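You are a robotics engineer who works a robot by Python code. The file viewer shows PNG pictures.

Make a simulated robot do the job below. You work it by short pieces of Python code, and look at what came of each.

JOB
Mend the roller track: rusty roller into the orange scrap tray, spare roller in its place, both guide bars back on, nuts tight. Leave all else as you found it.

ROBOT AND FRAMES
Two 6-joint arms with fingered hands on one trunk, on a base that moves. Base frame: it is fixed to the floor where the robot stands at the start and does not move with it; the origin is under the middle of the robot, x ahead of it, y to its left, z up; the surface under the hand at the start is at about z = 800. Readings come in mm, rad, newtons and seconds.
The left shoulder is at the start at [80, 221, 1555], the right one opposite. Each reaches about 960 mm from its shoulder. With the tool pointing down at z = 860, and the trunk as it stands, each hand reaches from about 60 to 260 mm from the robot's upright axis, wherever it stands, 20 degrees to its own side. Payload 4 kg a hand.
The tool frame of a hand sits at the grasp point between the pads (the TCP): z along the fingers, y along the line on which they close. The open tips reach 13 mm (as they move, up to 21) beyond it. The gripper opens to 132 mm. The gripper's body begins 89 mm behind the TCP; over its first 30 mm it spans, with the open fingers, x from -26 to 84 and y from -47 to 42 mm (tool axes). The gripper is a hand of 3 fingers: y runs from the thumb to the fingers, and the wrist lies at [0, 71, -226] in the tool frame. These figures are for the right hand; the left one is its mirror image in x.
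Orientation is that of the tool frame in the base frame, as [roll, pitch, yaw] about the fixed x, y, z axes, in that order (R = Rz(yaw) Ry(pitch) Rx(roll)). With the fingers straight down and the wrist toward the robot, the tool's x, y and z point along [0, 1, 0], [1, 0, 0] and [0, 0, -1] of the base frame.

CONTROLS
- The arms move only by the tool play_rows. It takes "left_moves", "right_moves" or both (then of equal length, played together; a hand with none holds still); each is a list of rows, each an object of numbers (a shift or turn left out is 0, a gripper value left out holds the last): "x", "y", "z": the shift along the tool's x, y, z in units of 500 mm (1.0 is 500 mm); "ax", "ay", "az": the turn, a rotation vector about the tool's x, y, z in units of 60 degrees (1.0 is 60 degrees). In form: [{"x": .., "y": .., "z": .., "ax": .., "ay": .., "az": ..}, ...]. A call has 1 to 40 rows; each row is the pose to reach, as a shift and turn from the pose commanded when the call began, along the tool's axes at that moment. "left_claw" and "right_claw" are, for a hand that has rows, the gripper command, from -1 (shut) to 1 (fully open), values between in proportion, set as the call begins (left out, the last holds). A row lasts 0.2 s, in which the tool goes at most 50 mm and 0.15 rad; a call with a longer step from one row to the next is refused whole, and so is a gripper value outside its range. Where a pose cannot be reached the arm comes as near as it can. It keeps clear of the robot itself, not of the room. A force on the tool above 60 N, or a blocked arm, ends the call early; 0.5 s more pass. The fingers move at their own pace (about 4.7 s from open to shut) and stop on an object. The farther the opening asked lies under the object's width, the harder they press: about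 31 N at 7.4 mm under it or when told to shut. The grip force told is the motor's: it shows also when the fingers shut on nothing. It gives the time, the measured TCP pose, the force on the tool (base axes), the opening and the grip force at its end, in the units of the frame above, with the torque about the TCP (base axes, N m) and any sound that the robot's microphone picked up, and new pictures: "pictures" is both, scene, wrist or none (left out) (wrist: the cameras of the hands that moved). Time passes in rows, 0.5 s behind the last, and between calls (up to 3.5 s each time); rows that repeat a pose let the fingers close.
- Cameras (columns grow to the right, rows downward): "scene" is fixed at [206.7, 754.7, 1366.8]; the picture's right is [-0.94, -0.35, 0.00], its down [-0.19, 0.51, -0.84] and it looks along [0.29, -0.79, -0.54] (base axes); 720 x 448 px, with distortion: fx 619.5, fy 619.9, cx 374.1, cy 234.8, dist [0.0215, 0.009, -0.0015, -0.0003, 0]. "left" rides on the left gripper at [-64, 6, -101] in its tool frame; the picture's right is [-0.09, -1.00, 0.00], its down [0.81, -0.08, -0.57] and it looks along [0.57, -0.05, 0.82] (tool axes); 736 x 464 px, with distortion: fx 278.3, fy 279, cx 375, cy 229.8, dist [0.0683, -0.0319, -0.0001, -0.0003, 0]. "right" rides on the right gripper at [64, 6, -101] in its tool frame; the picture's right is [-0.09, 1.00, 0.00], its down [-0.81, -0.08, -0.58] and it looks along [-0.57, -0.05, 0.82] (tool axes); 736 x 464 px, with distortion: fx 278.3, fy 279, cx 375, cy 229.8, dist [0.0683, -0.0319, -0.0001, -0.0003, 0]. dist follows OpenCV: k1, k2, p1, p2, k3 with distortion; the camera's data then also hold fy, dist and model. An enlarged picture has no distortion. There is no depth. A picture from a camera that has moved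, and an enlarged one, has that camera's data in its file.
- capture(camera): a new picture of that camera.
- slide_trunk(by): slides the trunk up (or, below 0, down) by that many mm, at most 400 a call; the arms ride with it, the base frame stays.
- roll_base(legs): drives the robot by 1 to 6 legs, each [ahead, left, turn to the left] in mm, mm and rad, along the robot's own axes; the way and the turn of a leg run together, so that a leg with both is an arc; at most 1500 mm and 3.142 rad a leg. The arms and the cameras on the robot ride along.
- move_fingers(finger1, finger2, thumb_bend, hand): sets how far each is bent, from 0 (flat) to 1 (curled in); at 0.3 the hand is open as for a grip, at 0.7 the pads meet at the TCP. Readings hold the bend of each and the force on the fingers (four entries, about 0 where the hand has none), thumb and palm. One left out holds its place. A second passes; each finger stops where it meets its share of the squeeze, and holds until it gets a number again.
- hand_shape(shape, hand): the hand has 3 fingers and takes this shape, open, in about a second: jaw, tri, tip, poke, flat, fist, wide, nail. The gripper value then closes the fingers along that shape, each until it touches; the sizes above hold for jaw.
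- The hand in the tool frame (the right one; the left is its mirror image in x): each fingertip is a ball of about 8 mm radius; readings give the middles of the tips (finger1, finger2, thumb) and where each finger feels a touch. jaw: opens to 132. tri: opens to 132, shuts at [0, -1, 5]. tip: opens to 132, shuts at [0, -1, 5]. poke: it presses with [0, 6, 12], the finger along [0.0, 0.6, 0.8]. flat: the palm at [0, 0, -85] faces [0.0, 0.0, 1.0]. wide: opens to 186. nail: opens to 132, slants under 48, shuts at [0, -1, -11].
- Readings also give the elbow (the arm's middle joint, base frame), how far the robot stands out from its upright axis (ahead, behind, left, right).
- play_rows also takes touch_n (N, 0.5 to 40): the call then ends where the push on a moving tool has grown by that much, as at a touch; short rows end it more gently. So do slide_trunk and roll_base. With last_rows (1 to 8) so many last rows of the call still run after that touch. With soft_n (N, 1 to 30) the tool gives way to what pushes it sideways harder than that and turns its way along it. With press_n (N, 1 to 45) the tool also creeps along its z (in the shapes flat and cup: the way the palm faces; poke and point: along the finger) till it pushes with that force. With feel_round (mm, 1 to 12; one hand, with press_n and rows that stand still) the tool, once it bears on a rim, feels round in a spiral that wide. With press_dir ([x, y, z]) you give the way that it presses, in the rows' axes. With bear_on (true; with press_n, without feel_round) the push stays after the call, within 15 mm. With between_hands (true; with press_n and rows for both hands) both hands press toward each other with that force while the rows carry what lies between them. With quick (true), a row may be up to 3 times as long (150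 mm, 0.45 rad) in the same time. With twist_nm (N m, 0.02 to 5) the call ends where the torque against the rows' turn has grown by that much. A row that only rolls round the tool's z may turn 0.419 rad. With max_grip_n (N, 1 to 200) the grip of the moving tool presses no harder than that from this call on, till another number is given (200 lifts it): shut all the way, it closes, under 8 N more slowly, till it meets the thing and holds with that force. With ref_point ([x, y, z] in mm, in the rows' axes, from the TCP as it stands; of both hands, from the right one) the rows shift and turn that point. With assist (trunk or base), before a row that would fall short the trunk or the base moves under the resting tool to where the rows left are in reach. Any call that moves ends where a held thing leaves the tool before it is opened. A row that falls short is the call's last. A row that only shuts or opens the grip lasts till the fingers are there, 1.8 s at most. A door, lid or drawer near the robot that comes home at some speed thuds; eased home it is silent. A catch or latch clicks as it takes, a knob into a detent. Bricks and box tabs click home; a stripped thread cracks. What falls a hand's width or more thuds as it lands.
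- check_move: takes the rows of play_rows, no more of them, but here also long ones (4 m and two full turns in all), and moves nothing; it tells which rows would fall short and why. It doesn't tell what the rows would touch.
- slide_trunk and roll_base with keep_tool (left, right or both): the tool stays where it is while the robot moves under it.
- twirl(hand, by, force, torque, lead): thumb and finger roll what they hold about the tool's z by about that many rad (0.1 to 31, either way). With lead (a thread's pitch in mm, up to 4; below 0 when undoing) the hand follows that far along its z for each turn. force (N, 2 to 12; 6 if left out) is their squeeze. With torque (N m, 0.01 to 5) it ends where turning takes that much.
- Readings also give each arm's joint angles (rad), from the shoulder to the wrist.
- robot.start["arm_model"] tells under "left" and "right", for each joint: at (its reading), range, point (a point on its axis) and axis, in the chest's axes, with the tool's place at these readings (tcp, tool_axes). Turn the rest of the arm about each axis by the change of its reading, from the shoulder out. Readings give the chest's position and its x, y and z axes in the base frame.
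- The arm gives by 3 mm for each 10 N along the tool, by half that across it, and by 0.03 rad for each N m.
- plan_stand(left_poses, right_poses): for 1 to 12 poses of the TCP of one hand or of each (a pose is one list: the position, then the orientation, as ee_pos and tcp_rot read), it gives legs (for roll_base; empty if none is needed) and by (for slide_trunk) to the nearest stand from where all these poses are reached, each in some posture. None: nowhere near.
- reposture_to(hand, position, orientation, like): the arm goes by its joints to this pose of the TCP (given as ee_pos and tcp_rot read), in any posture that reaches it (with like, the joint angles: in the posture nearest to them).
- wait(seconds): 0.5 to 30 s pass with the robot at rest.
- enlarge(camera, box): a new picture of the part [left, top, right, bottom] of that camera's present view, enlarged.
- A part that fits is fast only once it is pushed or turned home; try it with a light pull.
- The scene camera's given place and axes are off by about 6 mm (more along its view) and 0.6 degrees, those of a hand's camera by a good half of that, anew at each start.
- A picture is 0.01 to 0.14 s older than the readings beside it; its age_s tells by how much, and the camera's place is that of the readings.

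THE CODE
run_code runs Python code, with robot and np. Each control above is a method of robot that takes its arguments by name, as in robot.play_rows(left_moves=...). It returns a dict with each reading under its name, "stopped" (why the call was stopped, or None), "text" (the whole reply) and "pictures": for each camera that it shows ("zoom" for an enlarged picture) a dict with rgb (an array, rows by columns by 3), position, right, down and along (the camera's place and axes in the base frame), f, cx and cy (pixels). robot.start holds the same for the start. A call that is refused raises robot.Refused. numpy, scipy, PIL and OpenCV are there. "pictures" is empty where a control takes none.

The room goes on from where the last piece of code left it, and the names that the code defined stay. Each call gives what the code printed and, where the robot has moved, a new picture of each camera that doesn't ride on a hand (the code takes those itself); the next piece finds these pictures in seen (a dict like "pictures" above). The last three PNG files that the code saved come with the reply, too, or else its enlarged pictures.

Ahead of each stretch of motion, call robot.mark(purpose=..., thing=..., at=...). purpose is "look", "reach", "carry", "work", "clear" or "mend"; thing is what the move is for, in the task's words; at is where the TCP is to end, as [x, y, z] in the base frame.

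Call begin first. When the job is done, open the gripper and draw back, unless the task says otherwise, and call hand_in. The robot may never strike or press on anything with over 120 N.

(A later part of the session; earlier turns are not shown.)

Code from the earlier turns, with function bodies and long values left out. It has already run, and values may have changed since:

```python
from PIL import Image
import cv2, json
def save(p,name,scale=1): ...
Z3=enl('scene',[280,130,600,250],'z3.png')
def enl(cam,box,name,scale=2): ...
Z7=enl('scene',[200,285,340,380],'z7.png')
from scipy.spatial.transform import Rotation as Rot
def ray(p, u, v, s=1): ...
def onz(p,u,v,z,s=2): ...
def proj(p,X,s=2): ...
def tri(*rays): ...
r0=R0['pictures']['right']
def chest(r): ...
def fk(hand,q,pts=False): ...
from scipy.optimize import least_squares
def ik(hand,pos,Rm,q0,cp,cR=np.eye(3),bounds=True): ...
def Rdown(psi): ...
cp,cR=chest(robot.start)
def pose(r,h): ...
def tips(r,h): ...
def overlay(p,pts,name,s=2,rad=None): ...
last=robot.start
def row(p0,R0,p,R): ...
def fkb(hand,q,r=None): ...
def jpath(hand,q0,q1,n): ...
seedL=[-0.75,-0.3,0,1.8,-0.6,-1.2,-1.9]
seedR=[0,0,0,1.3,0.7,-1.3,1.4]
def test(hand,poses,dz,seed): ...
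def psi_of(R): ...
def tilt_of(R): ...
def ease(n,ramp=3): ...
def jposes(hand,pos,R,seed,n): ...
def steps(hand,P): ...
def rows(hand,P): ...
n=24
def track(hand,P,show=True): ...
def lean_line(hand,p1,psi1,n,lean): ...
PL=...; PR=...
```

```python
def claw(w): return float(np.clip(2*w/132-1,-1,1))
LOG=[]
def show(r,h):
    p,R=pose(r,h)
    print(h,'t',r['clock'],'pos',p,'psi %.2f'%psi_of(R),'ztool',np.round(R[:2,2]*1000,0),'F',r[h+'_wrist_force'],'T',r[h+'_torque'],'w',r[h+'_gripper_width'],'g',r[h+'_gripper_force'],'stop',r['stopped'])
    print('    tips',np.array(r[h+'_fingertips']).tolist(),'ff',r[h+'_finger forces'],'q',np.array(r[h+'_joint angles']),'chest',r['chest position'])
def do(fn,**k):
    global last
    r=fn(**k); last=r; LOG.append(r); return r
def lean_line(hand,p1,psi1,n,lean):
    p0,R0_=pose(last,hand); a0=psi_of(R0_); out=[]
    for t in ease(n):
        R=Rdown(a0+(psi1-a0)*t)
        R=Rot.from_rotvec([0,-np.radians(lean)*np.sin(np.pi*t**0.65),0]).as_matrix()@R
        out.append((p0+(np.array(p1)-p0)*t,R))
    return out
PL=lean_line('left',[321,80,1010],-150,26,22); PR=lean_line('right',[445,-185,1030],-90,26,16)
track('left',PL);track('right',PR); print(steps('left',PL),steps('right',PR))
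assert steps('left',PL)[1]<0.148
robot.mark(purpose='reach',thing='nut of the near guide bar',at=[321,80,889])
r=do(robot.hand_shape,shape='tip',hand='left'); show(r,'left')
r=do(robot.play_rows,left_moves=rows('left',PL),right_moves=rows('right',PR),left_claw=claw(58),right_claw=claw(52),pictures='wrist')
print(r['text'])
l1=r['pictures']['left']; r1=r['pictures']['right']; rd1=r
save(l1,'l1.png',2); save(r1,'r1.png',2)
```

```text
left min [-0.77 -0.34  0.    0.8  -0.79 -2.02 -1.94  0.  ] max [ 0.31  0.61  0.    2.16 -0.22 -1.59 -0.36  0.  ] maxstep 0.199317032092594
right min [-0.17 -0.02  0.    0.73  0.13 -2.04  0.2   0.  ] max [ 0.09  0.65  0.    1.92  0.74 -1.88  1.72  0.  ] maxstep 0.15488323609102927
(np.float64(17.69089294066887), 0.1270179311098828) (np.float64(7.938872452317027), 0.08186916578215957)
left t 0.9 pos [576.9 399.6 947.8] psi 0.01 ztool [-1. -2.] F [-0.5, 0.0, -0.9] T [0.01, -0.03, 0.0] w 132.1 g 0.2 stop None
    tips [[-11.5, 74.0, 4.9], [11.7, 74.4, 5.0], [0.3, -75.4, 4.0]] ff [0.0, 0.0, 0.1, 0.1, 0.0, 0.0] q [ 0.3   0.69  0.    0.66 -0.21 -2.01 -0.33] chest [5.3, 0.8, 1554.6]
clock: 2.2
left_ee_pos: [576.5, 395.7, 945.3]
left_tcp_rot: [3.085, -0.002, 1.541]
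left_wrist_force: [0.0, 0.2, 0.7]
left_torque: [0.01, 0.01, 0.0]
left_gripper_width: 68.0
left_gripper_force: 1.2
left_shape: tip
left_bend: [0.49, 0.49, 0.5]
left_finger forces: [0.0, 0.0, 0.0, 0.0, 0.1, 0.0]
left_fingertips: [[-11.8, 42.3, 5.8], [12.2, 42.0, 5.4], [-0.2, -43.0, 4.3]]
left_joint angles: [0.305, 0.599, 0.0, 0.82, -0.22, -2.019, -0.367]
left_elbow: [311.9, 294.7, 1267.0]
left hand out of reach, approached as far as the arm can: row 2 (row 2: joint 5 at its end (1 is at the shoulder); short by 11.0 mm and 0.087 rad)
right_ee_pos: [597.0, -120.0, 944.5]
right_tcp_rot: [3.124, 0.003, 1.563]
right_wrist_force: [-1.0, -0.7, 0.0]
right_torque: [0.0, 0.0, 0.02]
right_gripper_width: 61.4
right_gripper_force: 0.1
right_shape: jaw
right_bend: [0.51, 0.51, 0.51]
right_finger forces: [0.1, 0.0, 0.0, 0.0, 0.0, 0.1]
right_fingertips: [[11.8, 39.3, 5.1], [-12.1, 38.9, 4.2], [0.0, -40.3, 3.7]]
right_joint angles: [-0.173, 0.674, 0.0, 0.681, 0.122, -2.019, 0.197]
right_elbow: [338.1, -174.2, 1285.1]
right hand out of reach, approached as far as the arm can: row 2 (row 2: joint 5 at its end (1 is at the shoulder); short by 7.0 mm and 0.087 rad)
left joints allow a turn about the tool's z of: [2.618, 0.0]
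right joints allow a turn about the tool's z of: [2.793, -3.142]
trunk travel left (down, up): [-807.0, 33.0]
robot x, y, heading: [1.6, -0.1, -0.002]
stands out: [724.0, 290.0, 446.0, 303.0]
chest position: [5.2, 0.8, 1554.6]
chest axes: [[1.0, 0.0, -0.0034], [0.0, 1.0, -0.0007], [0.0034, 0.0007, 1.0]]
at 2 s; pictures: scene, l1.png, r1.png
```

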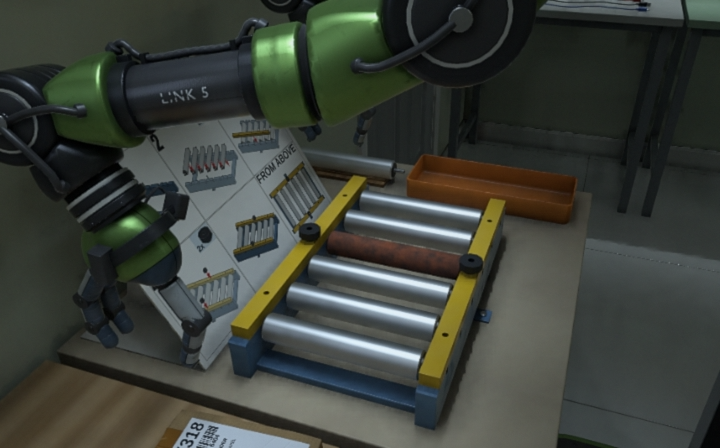

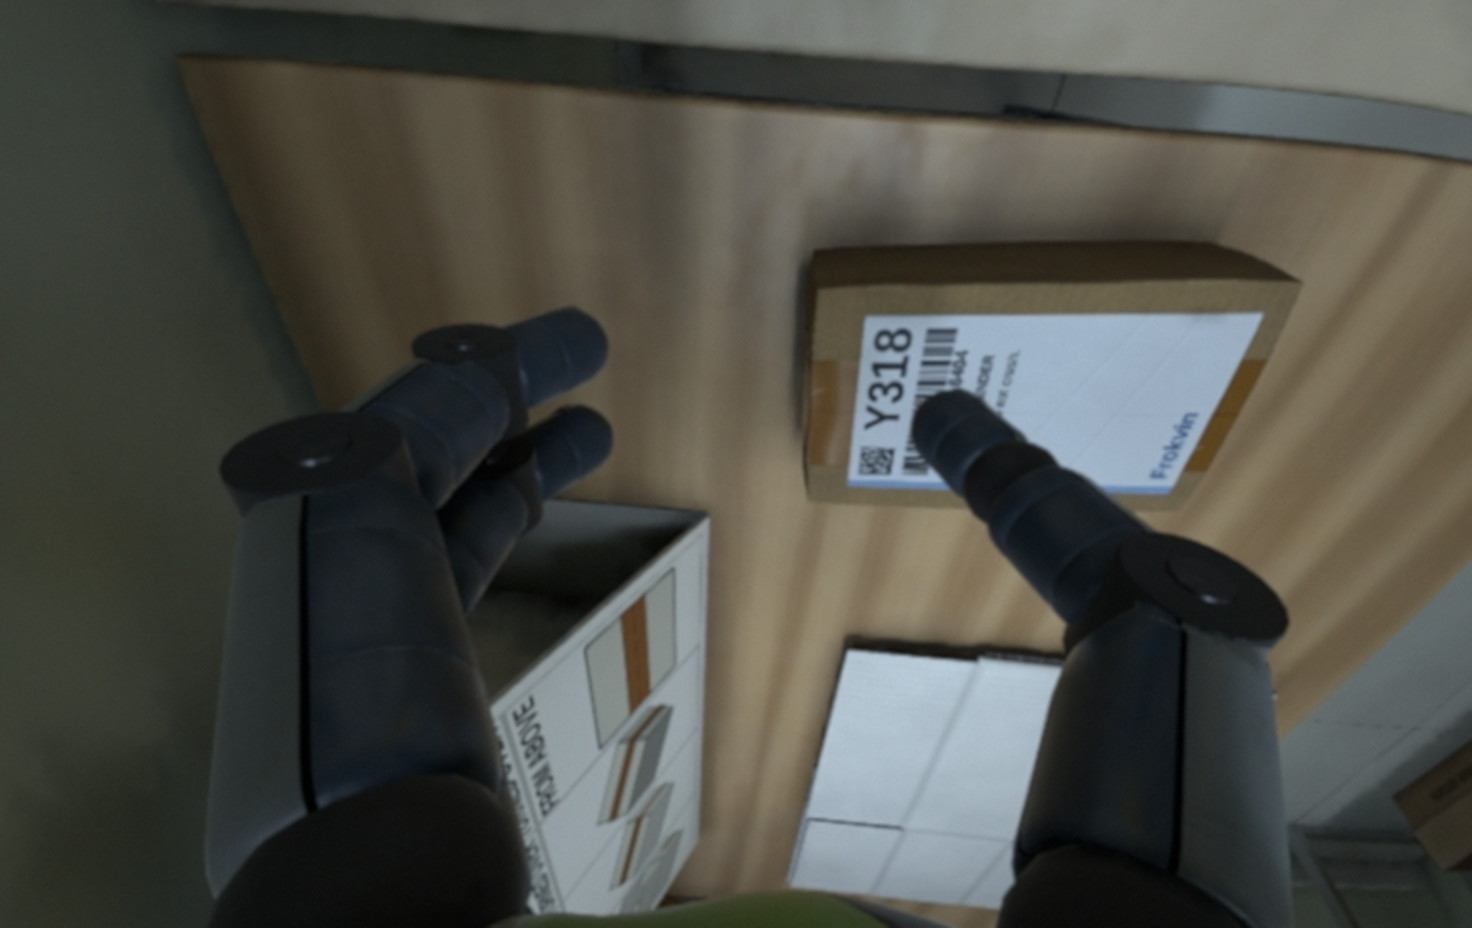

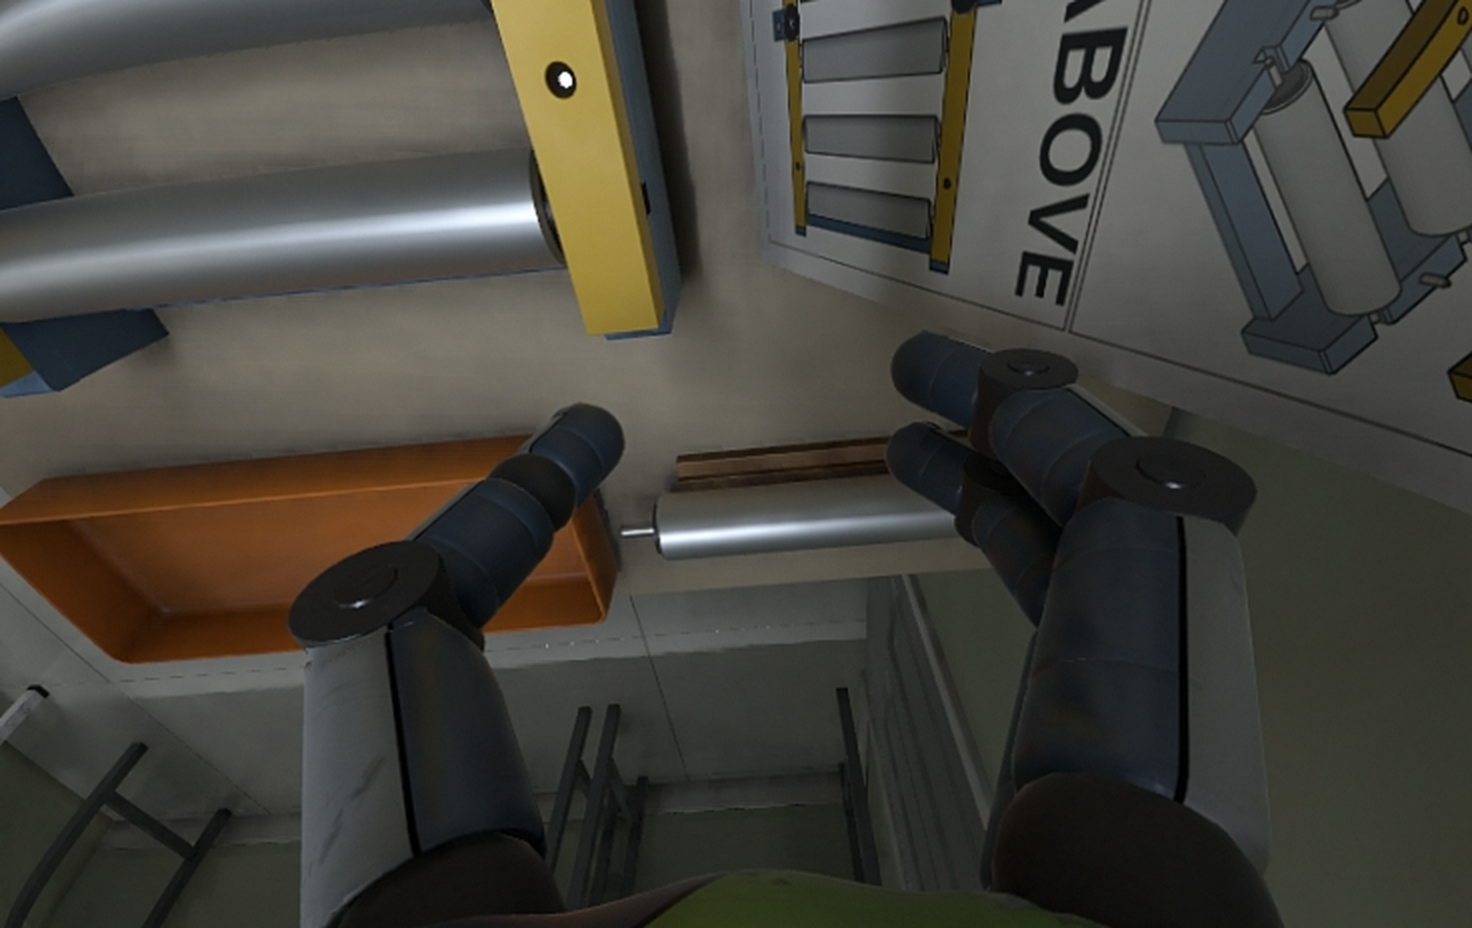

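```python
def wrist_line(hand,p1,R1,seed,n,path=None):
    cp,cR=chest(last); q0=np.array(last[hand+'_joint angles']); q1,e=ik(hand,p1,R1,seed,cp,cR); assert e<1e-3,(q1,e)
    p0,R0_=pose(last,hand); out=[]; q=q0.copy()
    for t in ease(n):
        p=p0+(np.array(p1)-p0)*t if path is None else path(t)
        q[4:]=q0[4:]+(q1[4:]-q0[4:])*t
        q[5]=max(q[5],-1.97 if t>0.03 else -2.0)
        def res(x):
            qq=q.copy(); qq[[0,1,3]]=x; return fkb(hand,qq)[0]-p
        q[[0,1,3]]=least_squares(res,q[[0,1,3]]).x
        out.append((p,fkb(hand,q)[1]))
    out[-1]=(np.array(p1,float),R1); return out
PL=wrist_line('left',[321,80,1010],Rdown(-150),seedL,22); PR=wrist_line('right',[445,-185,1030],Rdown(-90),seedR,22)
for (a,A),(b,B) in zip(PL,PR): print(a.round(),round(psi_of(A)),round(tilt_of(A)),'|',b.round(),round(psi_of(B)),round(tilt_of(B)))
print(steps('left',PL),steps('right',PR))
c=robot.check_move(left_moves=rows('left',PL),right_moves=rows('right',PR)); print(c['text'],c.keys())
if 'every row is in reach' in c['text'] and steps('left',PL)[1]<0.149:
    r=do(robot.play_rows,left_moves=rows('left',PL),right_moves=rows('right',PR),pictures='wrist')
    print(r['text'])
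    l2=r['pictures']['left']; r2=r['pictures']['right']; rd2=r
    save(l2,'l1.png',2); save(r2,'r1.png',2)
```

```text
[573. 392. 946.] -3 7 | [ 595. -121.  946.] -2 1
[566. 383. 948.] -7 14 | [ 591. -123.  948.] -4 4
[554. 368. 951.] -12 15 | [ 584. -126.  952.] -8 7
[541. 352. 954.] -18 17 | [ 576. -129.  956.] -13 10
[528. 335. 958.] -24 19 | [ 568. -132.  961.] -17 13
[515. 319. 961.] -31 20 | [ 560. -136.  965.] -21 16
[501. 303. 964.] -37 21 | [ 552. -139.  970.] -26 19
[488. 287. 968.] -44 21 | [ 545. -142.  974.] -31 22
[475. 270. 971.] -51 21 | [ 537. -146.  978.] -35 25
[462. 254. 974.] -58 20 | [ 529. -149.  983.] -40 28
[449. 238. 978.] -66 19 | [ 521. -152.  987.] -45 31
[436. 222. 981.] -73 18 | [ 513. -156.  992.] -50 34
[422. 205. 984.] -81 17 | [ 505. -159.  996.] -55 37
[409. 189. 988.] -89 15 | [ 497. -163. 1000.] -60 40
[396. 173. 991.] -97 14 | [ 490. -166. 1005.] -65 43
[383. 156. 994.] -106 12 | [ 482. -169. 1009.] -70 46
[370. 140. 998.] -115 10 | [ 474. -173. 1014.] -75 49
[ 357.  124. 1001.] -124 7 | [ 466. -176. 1018.] -80 53
[ 343.  108. 1004.] -133 5 | [ 458. -179. 1023.] -85 56
[ 332.   93. 1007.] -142 2 | [ 451. -182. 1026.] -89 59
[ 324.   84. 1009.] -148 1 | [ 447. -184. 1029.] -92 61
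[ 321.   80. 1010.] -150 0 | [ 445. -185. 1030.] -90 0
(np.float64(21.19884639124721), 0.17355378997098322) (np.float64(9.593619955001603), 1.0716947392004765)
right hand would fall short: row 11, 12, 13, 14, 15, 16, 17, 18, 19, 20, 21, 22 (row 11: joint 3 at its end (1 is at the shoulder); short by 12.0 mm and 0.087 rad; another posture of the arm reaches the last pose; with assist the robot looks for a place from which the rows are in reach)
left fingertips at the last pose, as now bent (base frame): [[279.0, 69.0, 1004.0], [291.0, 49.0, 1004.0], [353.0, 99.0, 1006.0]]
right fingertips at the last pose, as now bent (base frame): [[455.0, -219.0, 1026.0], [431.0, -219.0, 1026.0], [443.0, -150.0, 1028.0]] dict_keys(['stopped', 'text', 'right hand would fall short', 'left fingertips at the last pose, as now bent (base frame)', 'right fingertips at the last pose, as now bent (base frame)', 'pictures'])
at 2 s; pictures: scene
```

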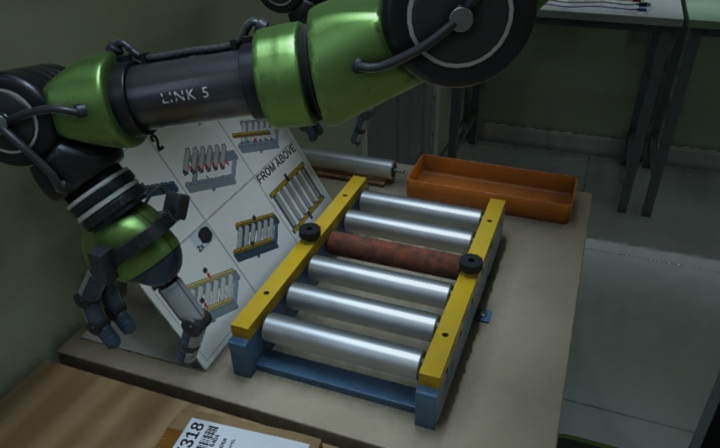

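```python
def go(left=None,right=None,**k):
    a={}
    if left is not None: a['left_moves']=rows('left',left)
    if right is not None: a['right_moves']=rows('right',right)
    c=robot.check_move(**a)
    assert 'every row is in reach' in c['text'],c['text']
    r=do(robot.play_rows,**a,**k)
    for h in ('left','right'):
        if h+'_moves' in a: show(r,h)
    extra(r); return r
def extra(r):
    known=('clock','left_','right_','trunk travel','robot x','stands out','chest ')
    for l in r['text'].split('\n'):
        if not l.startswith(known) or 'touch' in l or 'mean' in l: print('   >>',l)
PLa=wrist_line('left',[321,80,1010],Rdown(-150),seedL,24); PLb=jposes('left',[321,80,1010],Rdown(-150),seedL,24)
Qa=track('left',PLa);Qb=track('left',PLb)
PL=[fkb('left',(a[:7]+b[:7])/2) for a,b in zip(Qa,Qb)]
PR=jposes('right',[445,-185,1030],Rdown(-90),seedR,24)
for (a,A),(b,B) in list(zip(PL,PR))[::2]: print(a.round(),round(psi_of(A)),round(tilt_of(A)),'|',b.round(),round(psi_of(B)),round(tilt_of(B)))
print(steps('left',PL),steps('right',PR))
assert steps('left',PL)[1]<0.149 and min(p[2] for p,_ in PL)>925
r=go(PL,PR,pictures='wrist')
l2=r['pictures']['left']; r2=r['pictures']['right']; rd2=r
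save(l2,'l1.png',2); save(r2,'r1.png',2)
```

```text
left [-0.77 -0.34  0.    2.16 -0.67 -1.59 -1.94] 1.0462169579929474e-09
left min [-0.77 -0.34  0.    0.91 -0.67 -2.   -1.94  0.  ] max [ 0.3   0.55  0.    2.16 -0.22 -1.59 -0.38  0.  ] maxstep 0.24012797641842865
left min [-0.77 -0.34  0.    0.78 -0.67 -1.99 -1.94  0.  ] max [ 0.29  0.61  0.    2.16 -0.22 -1.59 -0.38  0.  ] maxstep 0.07423128745381452
right [ 0.09 -0.02  0.    1.92  0.74 -1.88  1.72] 1.9971012130029757e-13
[576. 391. 945.] -3 5 | [ 597. -121.  944.] -1 2
[571. 361. 941.] -12 11 | [ 598. -130.  942.] -8 4
[559. 320. 939.] -24 14 | [ 596. -142.  942.] -16 6
[541. 280. 939.] -37 15 | [ 590. -154.  944.] -25 8
[519. 243. 942.] -50 16 | [ 581. -164.  949.] -34 9
[493. 208. 947.] -64 16 | [ 568. -173.  955.] -43 10
[465. 177. 953.] -78 15 | [ 553. -181.  963.] -52 10
[435. 150. 962.] -92 13 | [ 534. -186.  973.] -60 9
[404. 126. 972.] -107 11 | [ 514. -189.  984.] -68 7
[373. 107. 984.] -122 8 | [ 491. -190.  998.] -76 5
[344.  91. 997.] -137 4 | [ 467. -188. 1015.] -84 3
[ 324.   81. 1008.] -148 1 | [ 448. -186. 1028.] -89 0
(np.float64(21.709648275071093), 0.13942382827507568) (np.float64(14.96107390522704), 0.0795528550283491)
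left t 8.5 pos [ 319.1   78.2 1008.5] psi -149.65 ztool [1. 3.] F [0.1, -0.5, -0.2] T [-0.01, 0.03, 0.03] w 57.3 g 0.0 stop None
    tips [[-12.2, 37.1, 4.8], [12.5, 36.9, 4.8], [0.0, -38.1, 3.9]] ff [0.0, 0.0, 0.0, 0.0, 0.0, 0.0] q [-0.79 -0.34  0.    2.16 -0.68 -1.6  -1.92] chest [1.6, -0.9, 1555.0]
right t 8.5 pos [ 443.7 -185.  1030.1] psi -90.11 ztool [3. 6.] F [-0.4, 0.2, 0.5] T [0.01, -0.01, 0.01] w 51.9 g 0.1 stop None
    tips [[12.0, 33.6, 5.2], [-12.7, 34.1, 5.6], [-0.4, -35.7, 3.5]] ff [0.0, 0.1, 0.0, 0.0, 0.0, 0.0] q [ 0.1  -0.03  0.    1.94  0.74 -1.89  1.73] chest [1.6, -0.9, 1555.0]
   >> left joints allow a turn about the tool's z of: [0.873, -0.524]
   >> right joints allow a turn about the tool's z of: [1.222, -0.175]
at 8 s; pictures: scene, l1.png, r1.png
```

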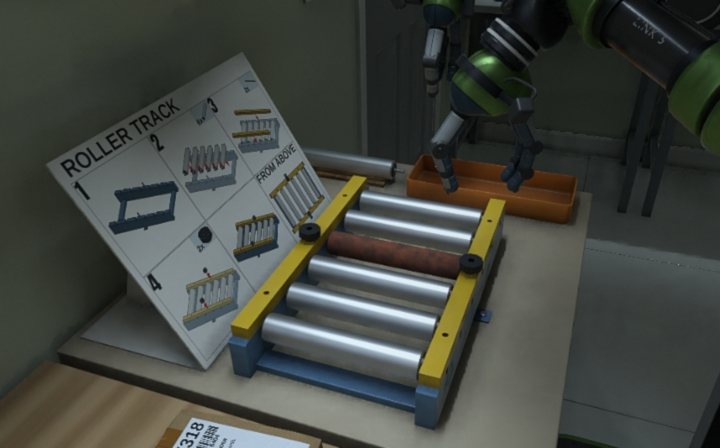

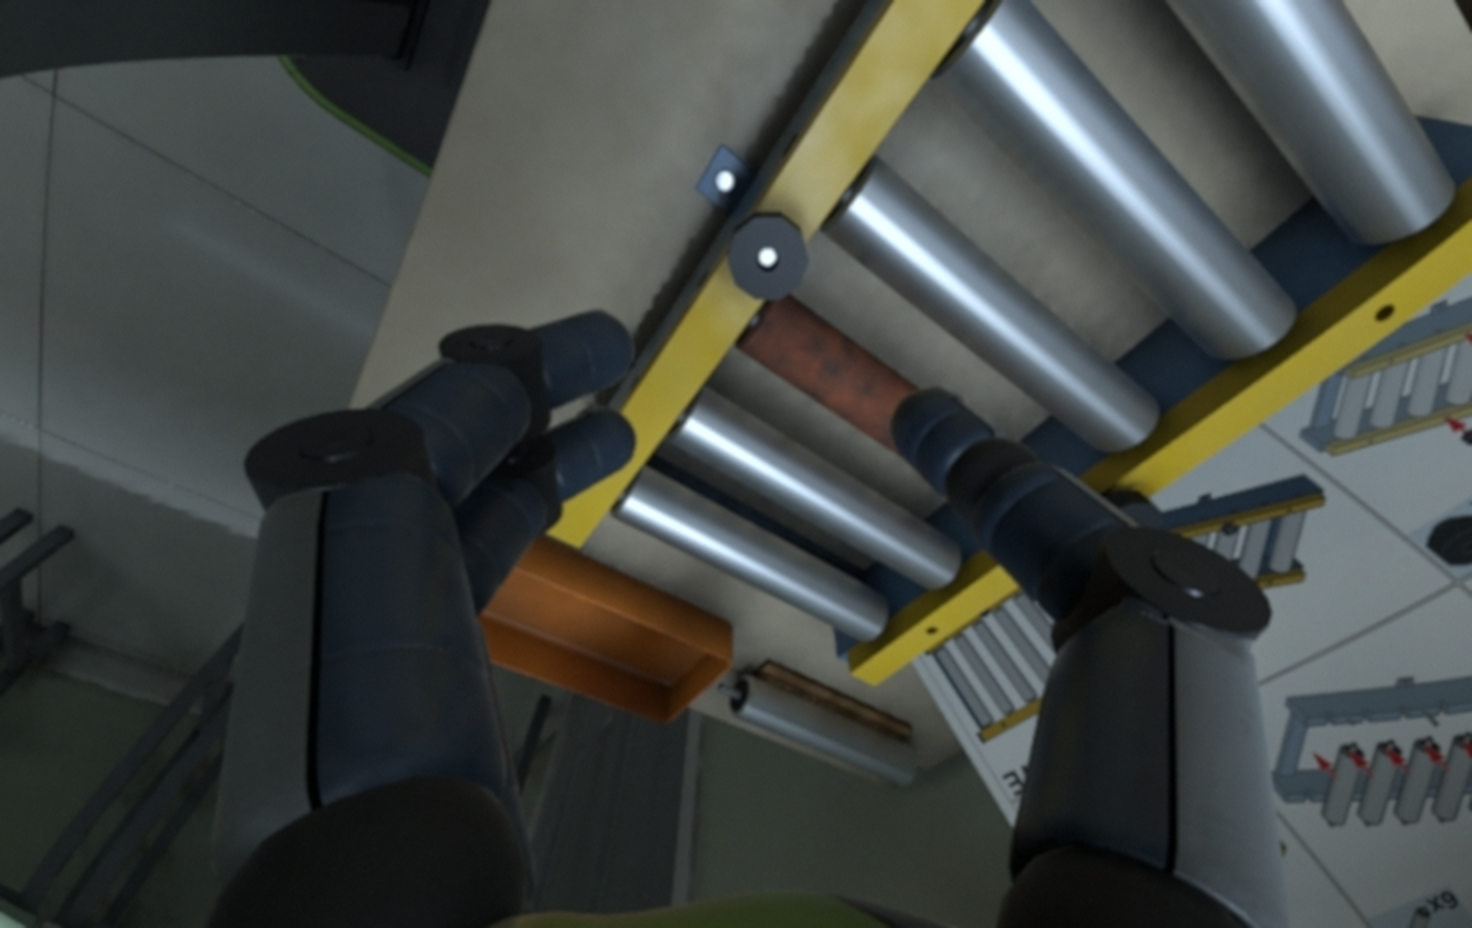

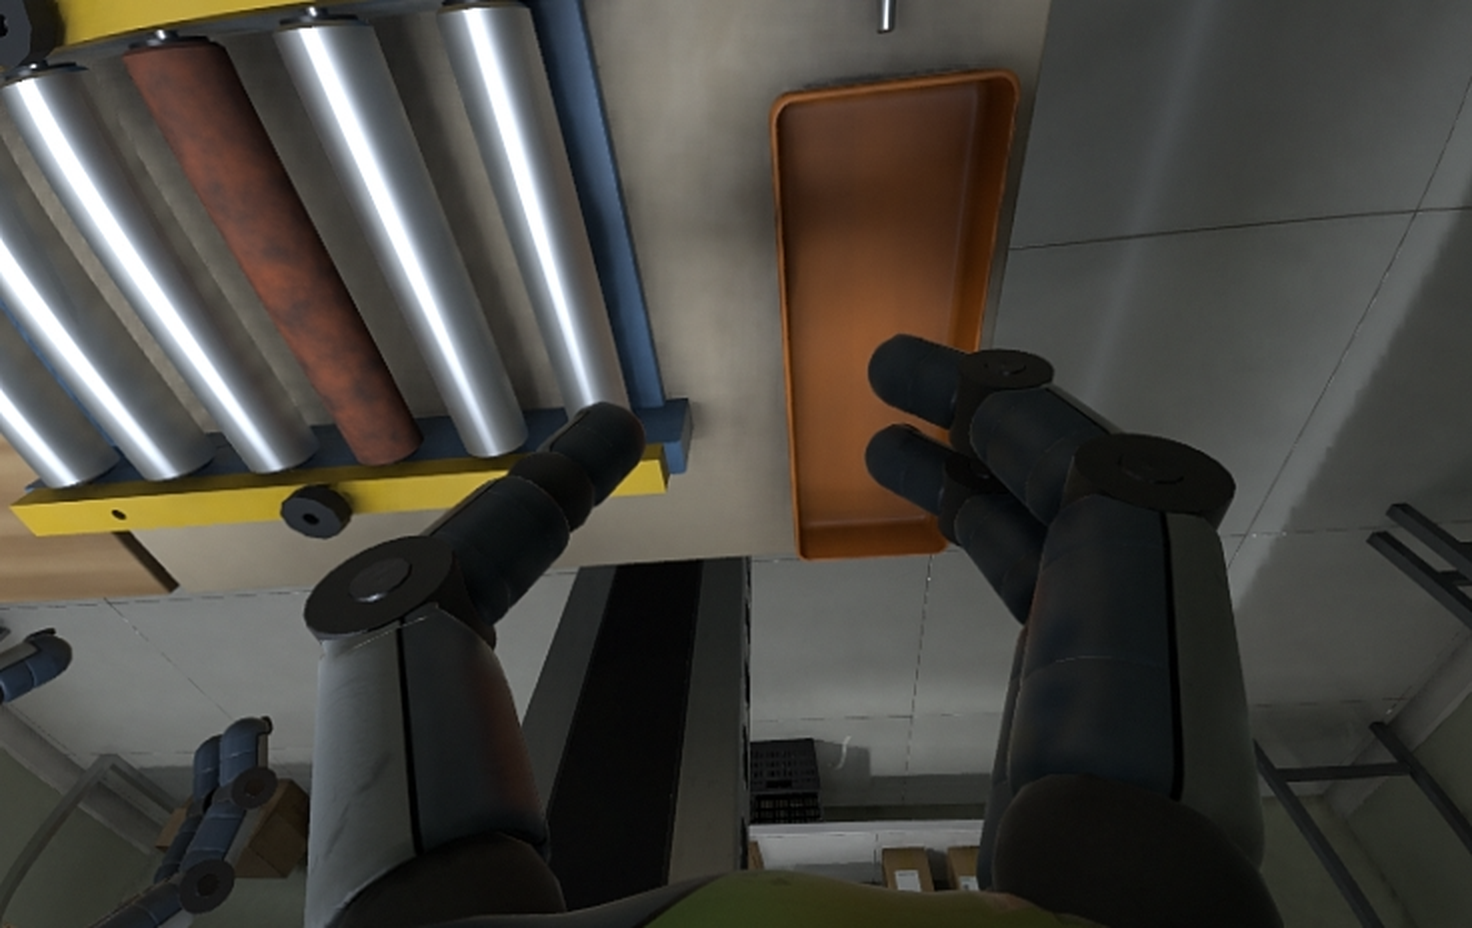

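```python
PT={'hFR':[558.8,-55.2,872],'hFL':[555.4,215.7,872],'hNR':[322.8,-58.4,872],'hNL':[320,212.5,872],'nutN':[321.3,77,889],'nutF':[557.6,80.7,889],
    'cFRi':[547,-121.7,872],'cFRo':[570.7,-121.4,872],'cNRi':[335,-124,872],'cNRo':[311,-124,872],
    'cFLi':[543,281,872],'cFLo':[567,281,872],'cNLi':[331,278,872],'cNLo':[307,278,872],'axle':[520.6,-247.3,829.6]}
def cam(c): return robot.capture(camera=c)['pictures'][c]
def zoomat(c,X,w=120,p=None):
    p=p or cam(c); u,v=proj(p,X,1)[0]; H,W=p['rgb'].shape[:2]; h=w*H/W
    l=float(np.clip(u-w/2,0,W-w)); t=float(np.clip(v-h/2,0,H-h))
    return robot.enlarge(camera=c,box=[int(l),int(t),int(l+w),int(t+h)])['pictures']['zoom']
VIEWS={}
def montage(tag,c,names,name,half=60,s=3,cols=4,w=120):
    p=cam(c); tiles=[]
    for nme in names:
        z=zoomat(c,PT[nme],w,p); u,v=proj(z,PT[nme],1)[0]; u0=int(round(u))-half; v0=int(round(v))-half
        M=np.array([[s,0,-u0*s+(s-1)/2],[0,s,-v0*s+(s-1)/2]],float)
        im=cv2.warpAffine(np.asarray(z['rgb']).astype(np.uint8),M,(2*half*s,2*half*s),flags=cv2.INTER_CUBIC)
        im=(255*(im/255.)**0.65).astype(np.uint8)
        cv2.putText(im,nme,(4,16),0,0.6,(255,0,0),2); cv2.drawMarker(im,(int((u-u0)*s+(s-1)/2),int((v-v0)*s+(s-1)/2)),(255,0,0),0,10,1)
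        i=len(tiles); VIEWS[tag,nme]=(c,z,u0,v0,s,(i%cols)*2*half*s,(i//cols)*2*half*s); tiles.append(im)
    while len(tiles)%cols: tiles.append(np.zeros_like(tiles[0]))
    Image.fromarray(np.vstack([np.hstack(tiles[i:i+cols]) for i in range(0,len(tiles),cols)])).save(name)
montage('s','scene',['hFR','hFL','hNR','hNL','nutN','nutF','cFRi','cFRo','cNRi','cNRo','cNLi','cNLo'],'m1.png')
montage('l2','left',['hFR','hFL','nutN','cFRi','cFRo','cNRi','axle'],'m2.png')
montage('r2','right',['hNL','nutN','cNRi','cNRo','cNLi','cNLo','axle'],'m3.png')
```

```text
at 8 s; pictures: m1.png, m2.png, m3.png
```

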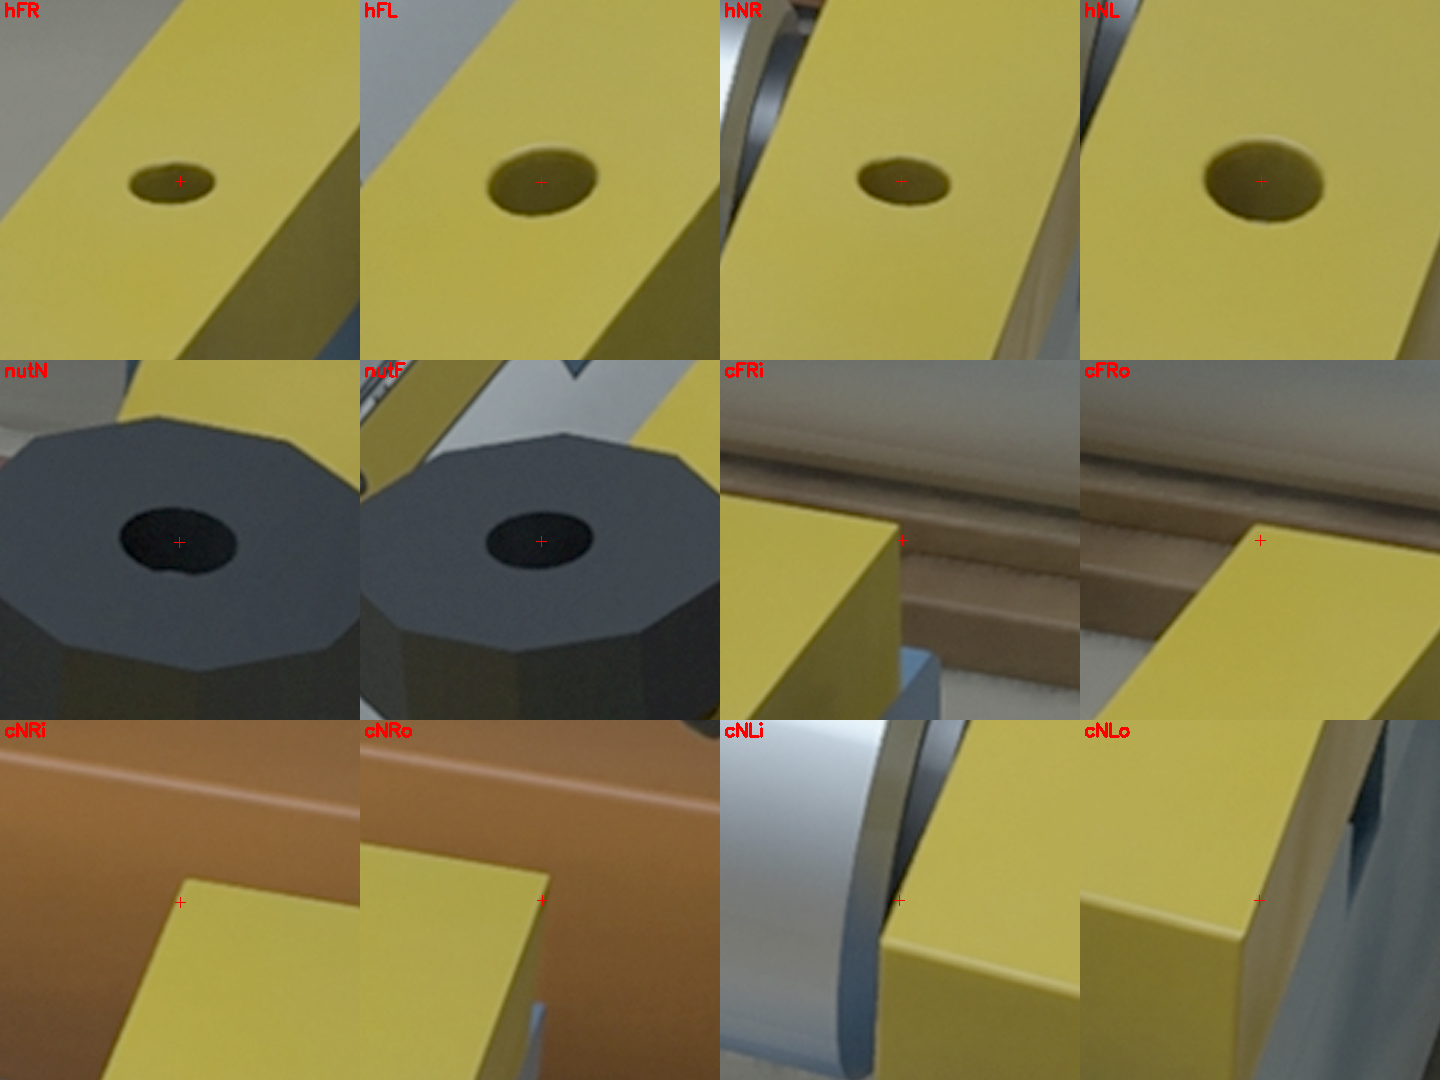

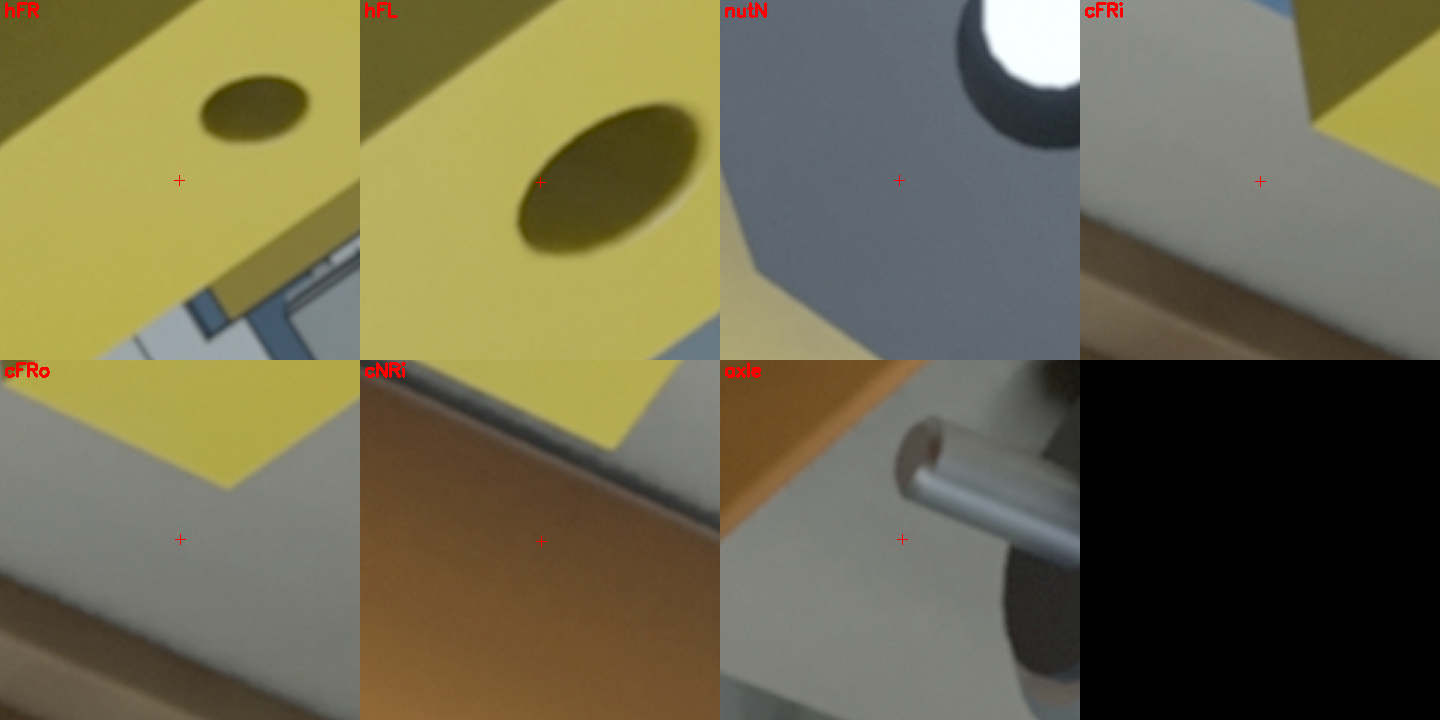

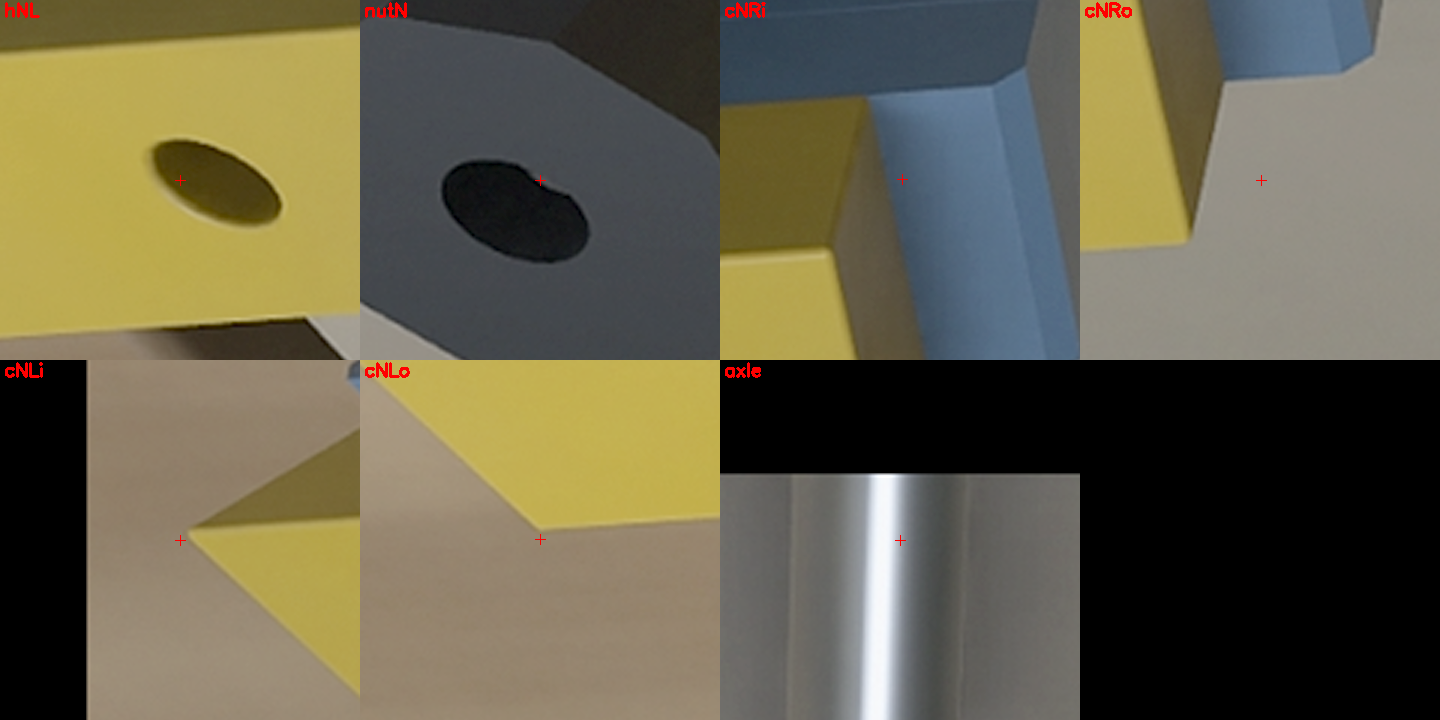

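```python
OBS={}
def addp(tag,c,nme,p,u,v,s,sig=None):
    o,d=ray(p,u,v,s); A=np.stack([p['right'],p['down'],p['along']],1); U,_,Vt=np.linalg.svd(A); A=U@Vt
    OBS[tag,nme]=(c,o,A,A.T@d,sig or (0.0003 if c=='scene' else 0.0008))
def addm(tag,**k):
    for nme,(u,v) in k.items():
        c,z,u0,v0,s,ox,oy=VIEWS[tag,nme]
        addp(tag,c,nme,z,(u-ox-(s-1)/2)/s+u0,(v-oy-(s-1)/2)/s+v0,1)
addm('s',hFR=(172,183),hFL=(542,181),hNR=(903,182),hNL=(1263,181),nutN=(178,541),nutF=(539,540),cFRi=(900,525),cFRo=(1254,523),cNRi=(185,879),cNRo=(550,875),cNLi=(882,940),cNLo=(1243,937))
addm('l2',hFR=(255,109),hFL=(610,179),cFRi=(1311,126),cFRo=(228,490),cNRi=(613,452),axle=(918,458),nutN=(1053,46))
addm('r2',hNL=(214,183),nutN=(516,211),cNRi=(831,251),cNRo=(1190,242),cNLi=(186,533),cNLo=(539,530))
addp('r0','right','hFR',r0,575,80,2,0.002); addp('r0','right','cFRi',r0,597,332,2,0.002); addp('r0','right','cFRo',r0,667,326,2,0.002); addp('r0','right','axle',r0,627,530,2,0.003)
addp('s','scene','axle',Z3,279,183,1,0.001); addp('r2','right','axle',r2,885,31,2,0.003)
addp('s','scene','cFLi',Z7,512,416,2); addp('s','scene','cFLo',Z7,345,375,2)
CAL={c:np.zeros(6) for c in ('scene','left','right')}
FIX={}
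def ba(verbose=True):
    names=sorted({n for _,n in OBS}); tags=sorted({t for (t,n),o in OBS.items() if o[0]!='scene'}); cs=['scene','left','right']
    x0=np.r_[np.concatenate([PT[n] for n in names]),np.concatenate([CAL[c] for c in cs]),np.zeros(6*len(tags))]
    N=3*len(names)
    top=[n for n in names if n[0] in 'hc' and n[1] in 'NF']
    def res(x,rep=False):
        P={n:x[3*i:3*i+3] for i,n in enumerate(names)}; C={c:x[N+6*i:N+6*i+6] for i,c in enumerate(cs)}; V={t:x[N+18+6*i:N+24+6*i] for i,t in enumerate(tags)}
        out=[]
        for (t,n),(c,o,A,d,sig) in OBS.items():
            e=C[c]+(V[t] if t in V else 0)
            X=Rot.from_rotvec(e[3:]).as_matrix().T@(A.T@(P[n]-o)-e[:3]); L=np.linalg.norm(X)
            out+=list((X/L-d)/sig)
            if rep and np.linalg.norm(X/L-d)*L>0.5: print('  res',t,n,round(np.linalg.norm(X/L-d)*L,2))
        for c in cs: out+=list(C[c]/(np.array([4,4,8,.007,.007,.007])*(1 if c=='scene' else 0.55)))
        for t in tags: out+=list(V[t]/np.array([.3,.3,.3,.0015,.0015,.0015]))
        zm=np.mean([P[n][2] for n in top]); out+=[(P[n][2]-zm)/0.15 for n in top]
        for n,(X,sg) in FIX.items(): out+=list((P[n]-X)/sg)
        for b in 'NF': out+=list((P['nut'+b]-(P['h'+b+'R']+P['h'+b+'L'])/2)[:2]/0.4)
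        return np.array(out)
    s=least_squares(res,x0,x_scale='jac'); res(s.x,verbose)
    sd=np.sqrt(np.diag(np.linalg.pinv(s.jac.T@s.jac)))
    for i,n in enumerate(names):
        PT[n]=s.x[3*i:3*i+3].copy()
        if verbose: print(n,PT[n],sd[3*i:3*i+3])
    for i,c in enumerate(cs):
        CAL[c]=s.x[N+6*i:N+6*i+6].copy(); print(c,CAL[c][:3],np.degrees(CAL[c][3:]),sd[N+6*i:N+6*i+3])
    print('cost',2*s.cost,len(s.fun)-len(x0))
def cal(p,c):
    A=np.stack([p['right'],p['down'],p['along']],1); e=CAL[c]; q=dict(p)
    q['position']=np.array(p['position'])+A@e[:3]; B=A@Rot.from_rotvec(e[3:]).as_matrix()
    q['right'],q['down'],q['along']=B.T; return q
ba()
z=zoomat('left',PT['nutN']); save(z,'z.png',2); ZN2=z
z=zoomat('scene',[319,78,1040],160); overlay(cal(z,'scene'),tips(last,'left'),'t1.png',2,8); ZH=z
```

```text
res r0 axle 0.75
  res s axle 0.82
axle [ 518.76 -247.84  823.16] [0.95 1.51 2.69]
cFLi [544.69 284.41 870.66] [1.2  2.15 2.35]
cFLo [568.54 284.71 870.66] [1.28 2.17 2.35]
cFRi [ 545.49 -118.28  870.66] [0.8  0.88 2.35]
cFRo [ 569.5  -118.34  870.67] [0.88 0.91 2.36]
cNLi [333.38 284.24 870.65] [1.3  2.1  2.35]
cNLo [309.49 284.25 870.65] [1.39 2.11 2.35]
cNRi [ 333.68 -118.33  870.66] [1.07 0.82 2.34]
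cNRo [ 309.66 -118.27  870.67] [1.19 0.85 2.35]
hFL [557.19 216.02 870.65] [1.07 1.76 2.34]
hFR [557.43 -49.96 870.65] [0.82 0.78 2.34]
hNL [321.57 216.06 870.65] [1.26 1.74 2.35]
hNR [321.73 -49.86 870.66] [1.13 0.91 2.35]
nutF [557.37  83.06 887.93] [0.9  1.18 2.32]
nutN [321.6   83.09 887.92] [1.12 1.08 2.31]
scene [-2.73 -2.59  1.78] [-0.37  0.12  0.63] [2.27 2.29 5.47]
left [-2.1   0.06 -0.04] [-0.11 -0.11 -0.05] [1.09 1.59 2.38]
right [ 0.29 -2.81 -4.88] [ 0.18 -0.04 -0.17] [1.16 1.47 2.04]
cost 12.727425875467564 70
at 8 s; pictures: z.png, t1.png
```

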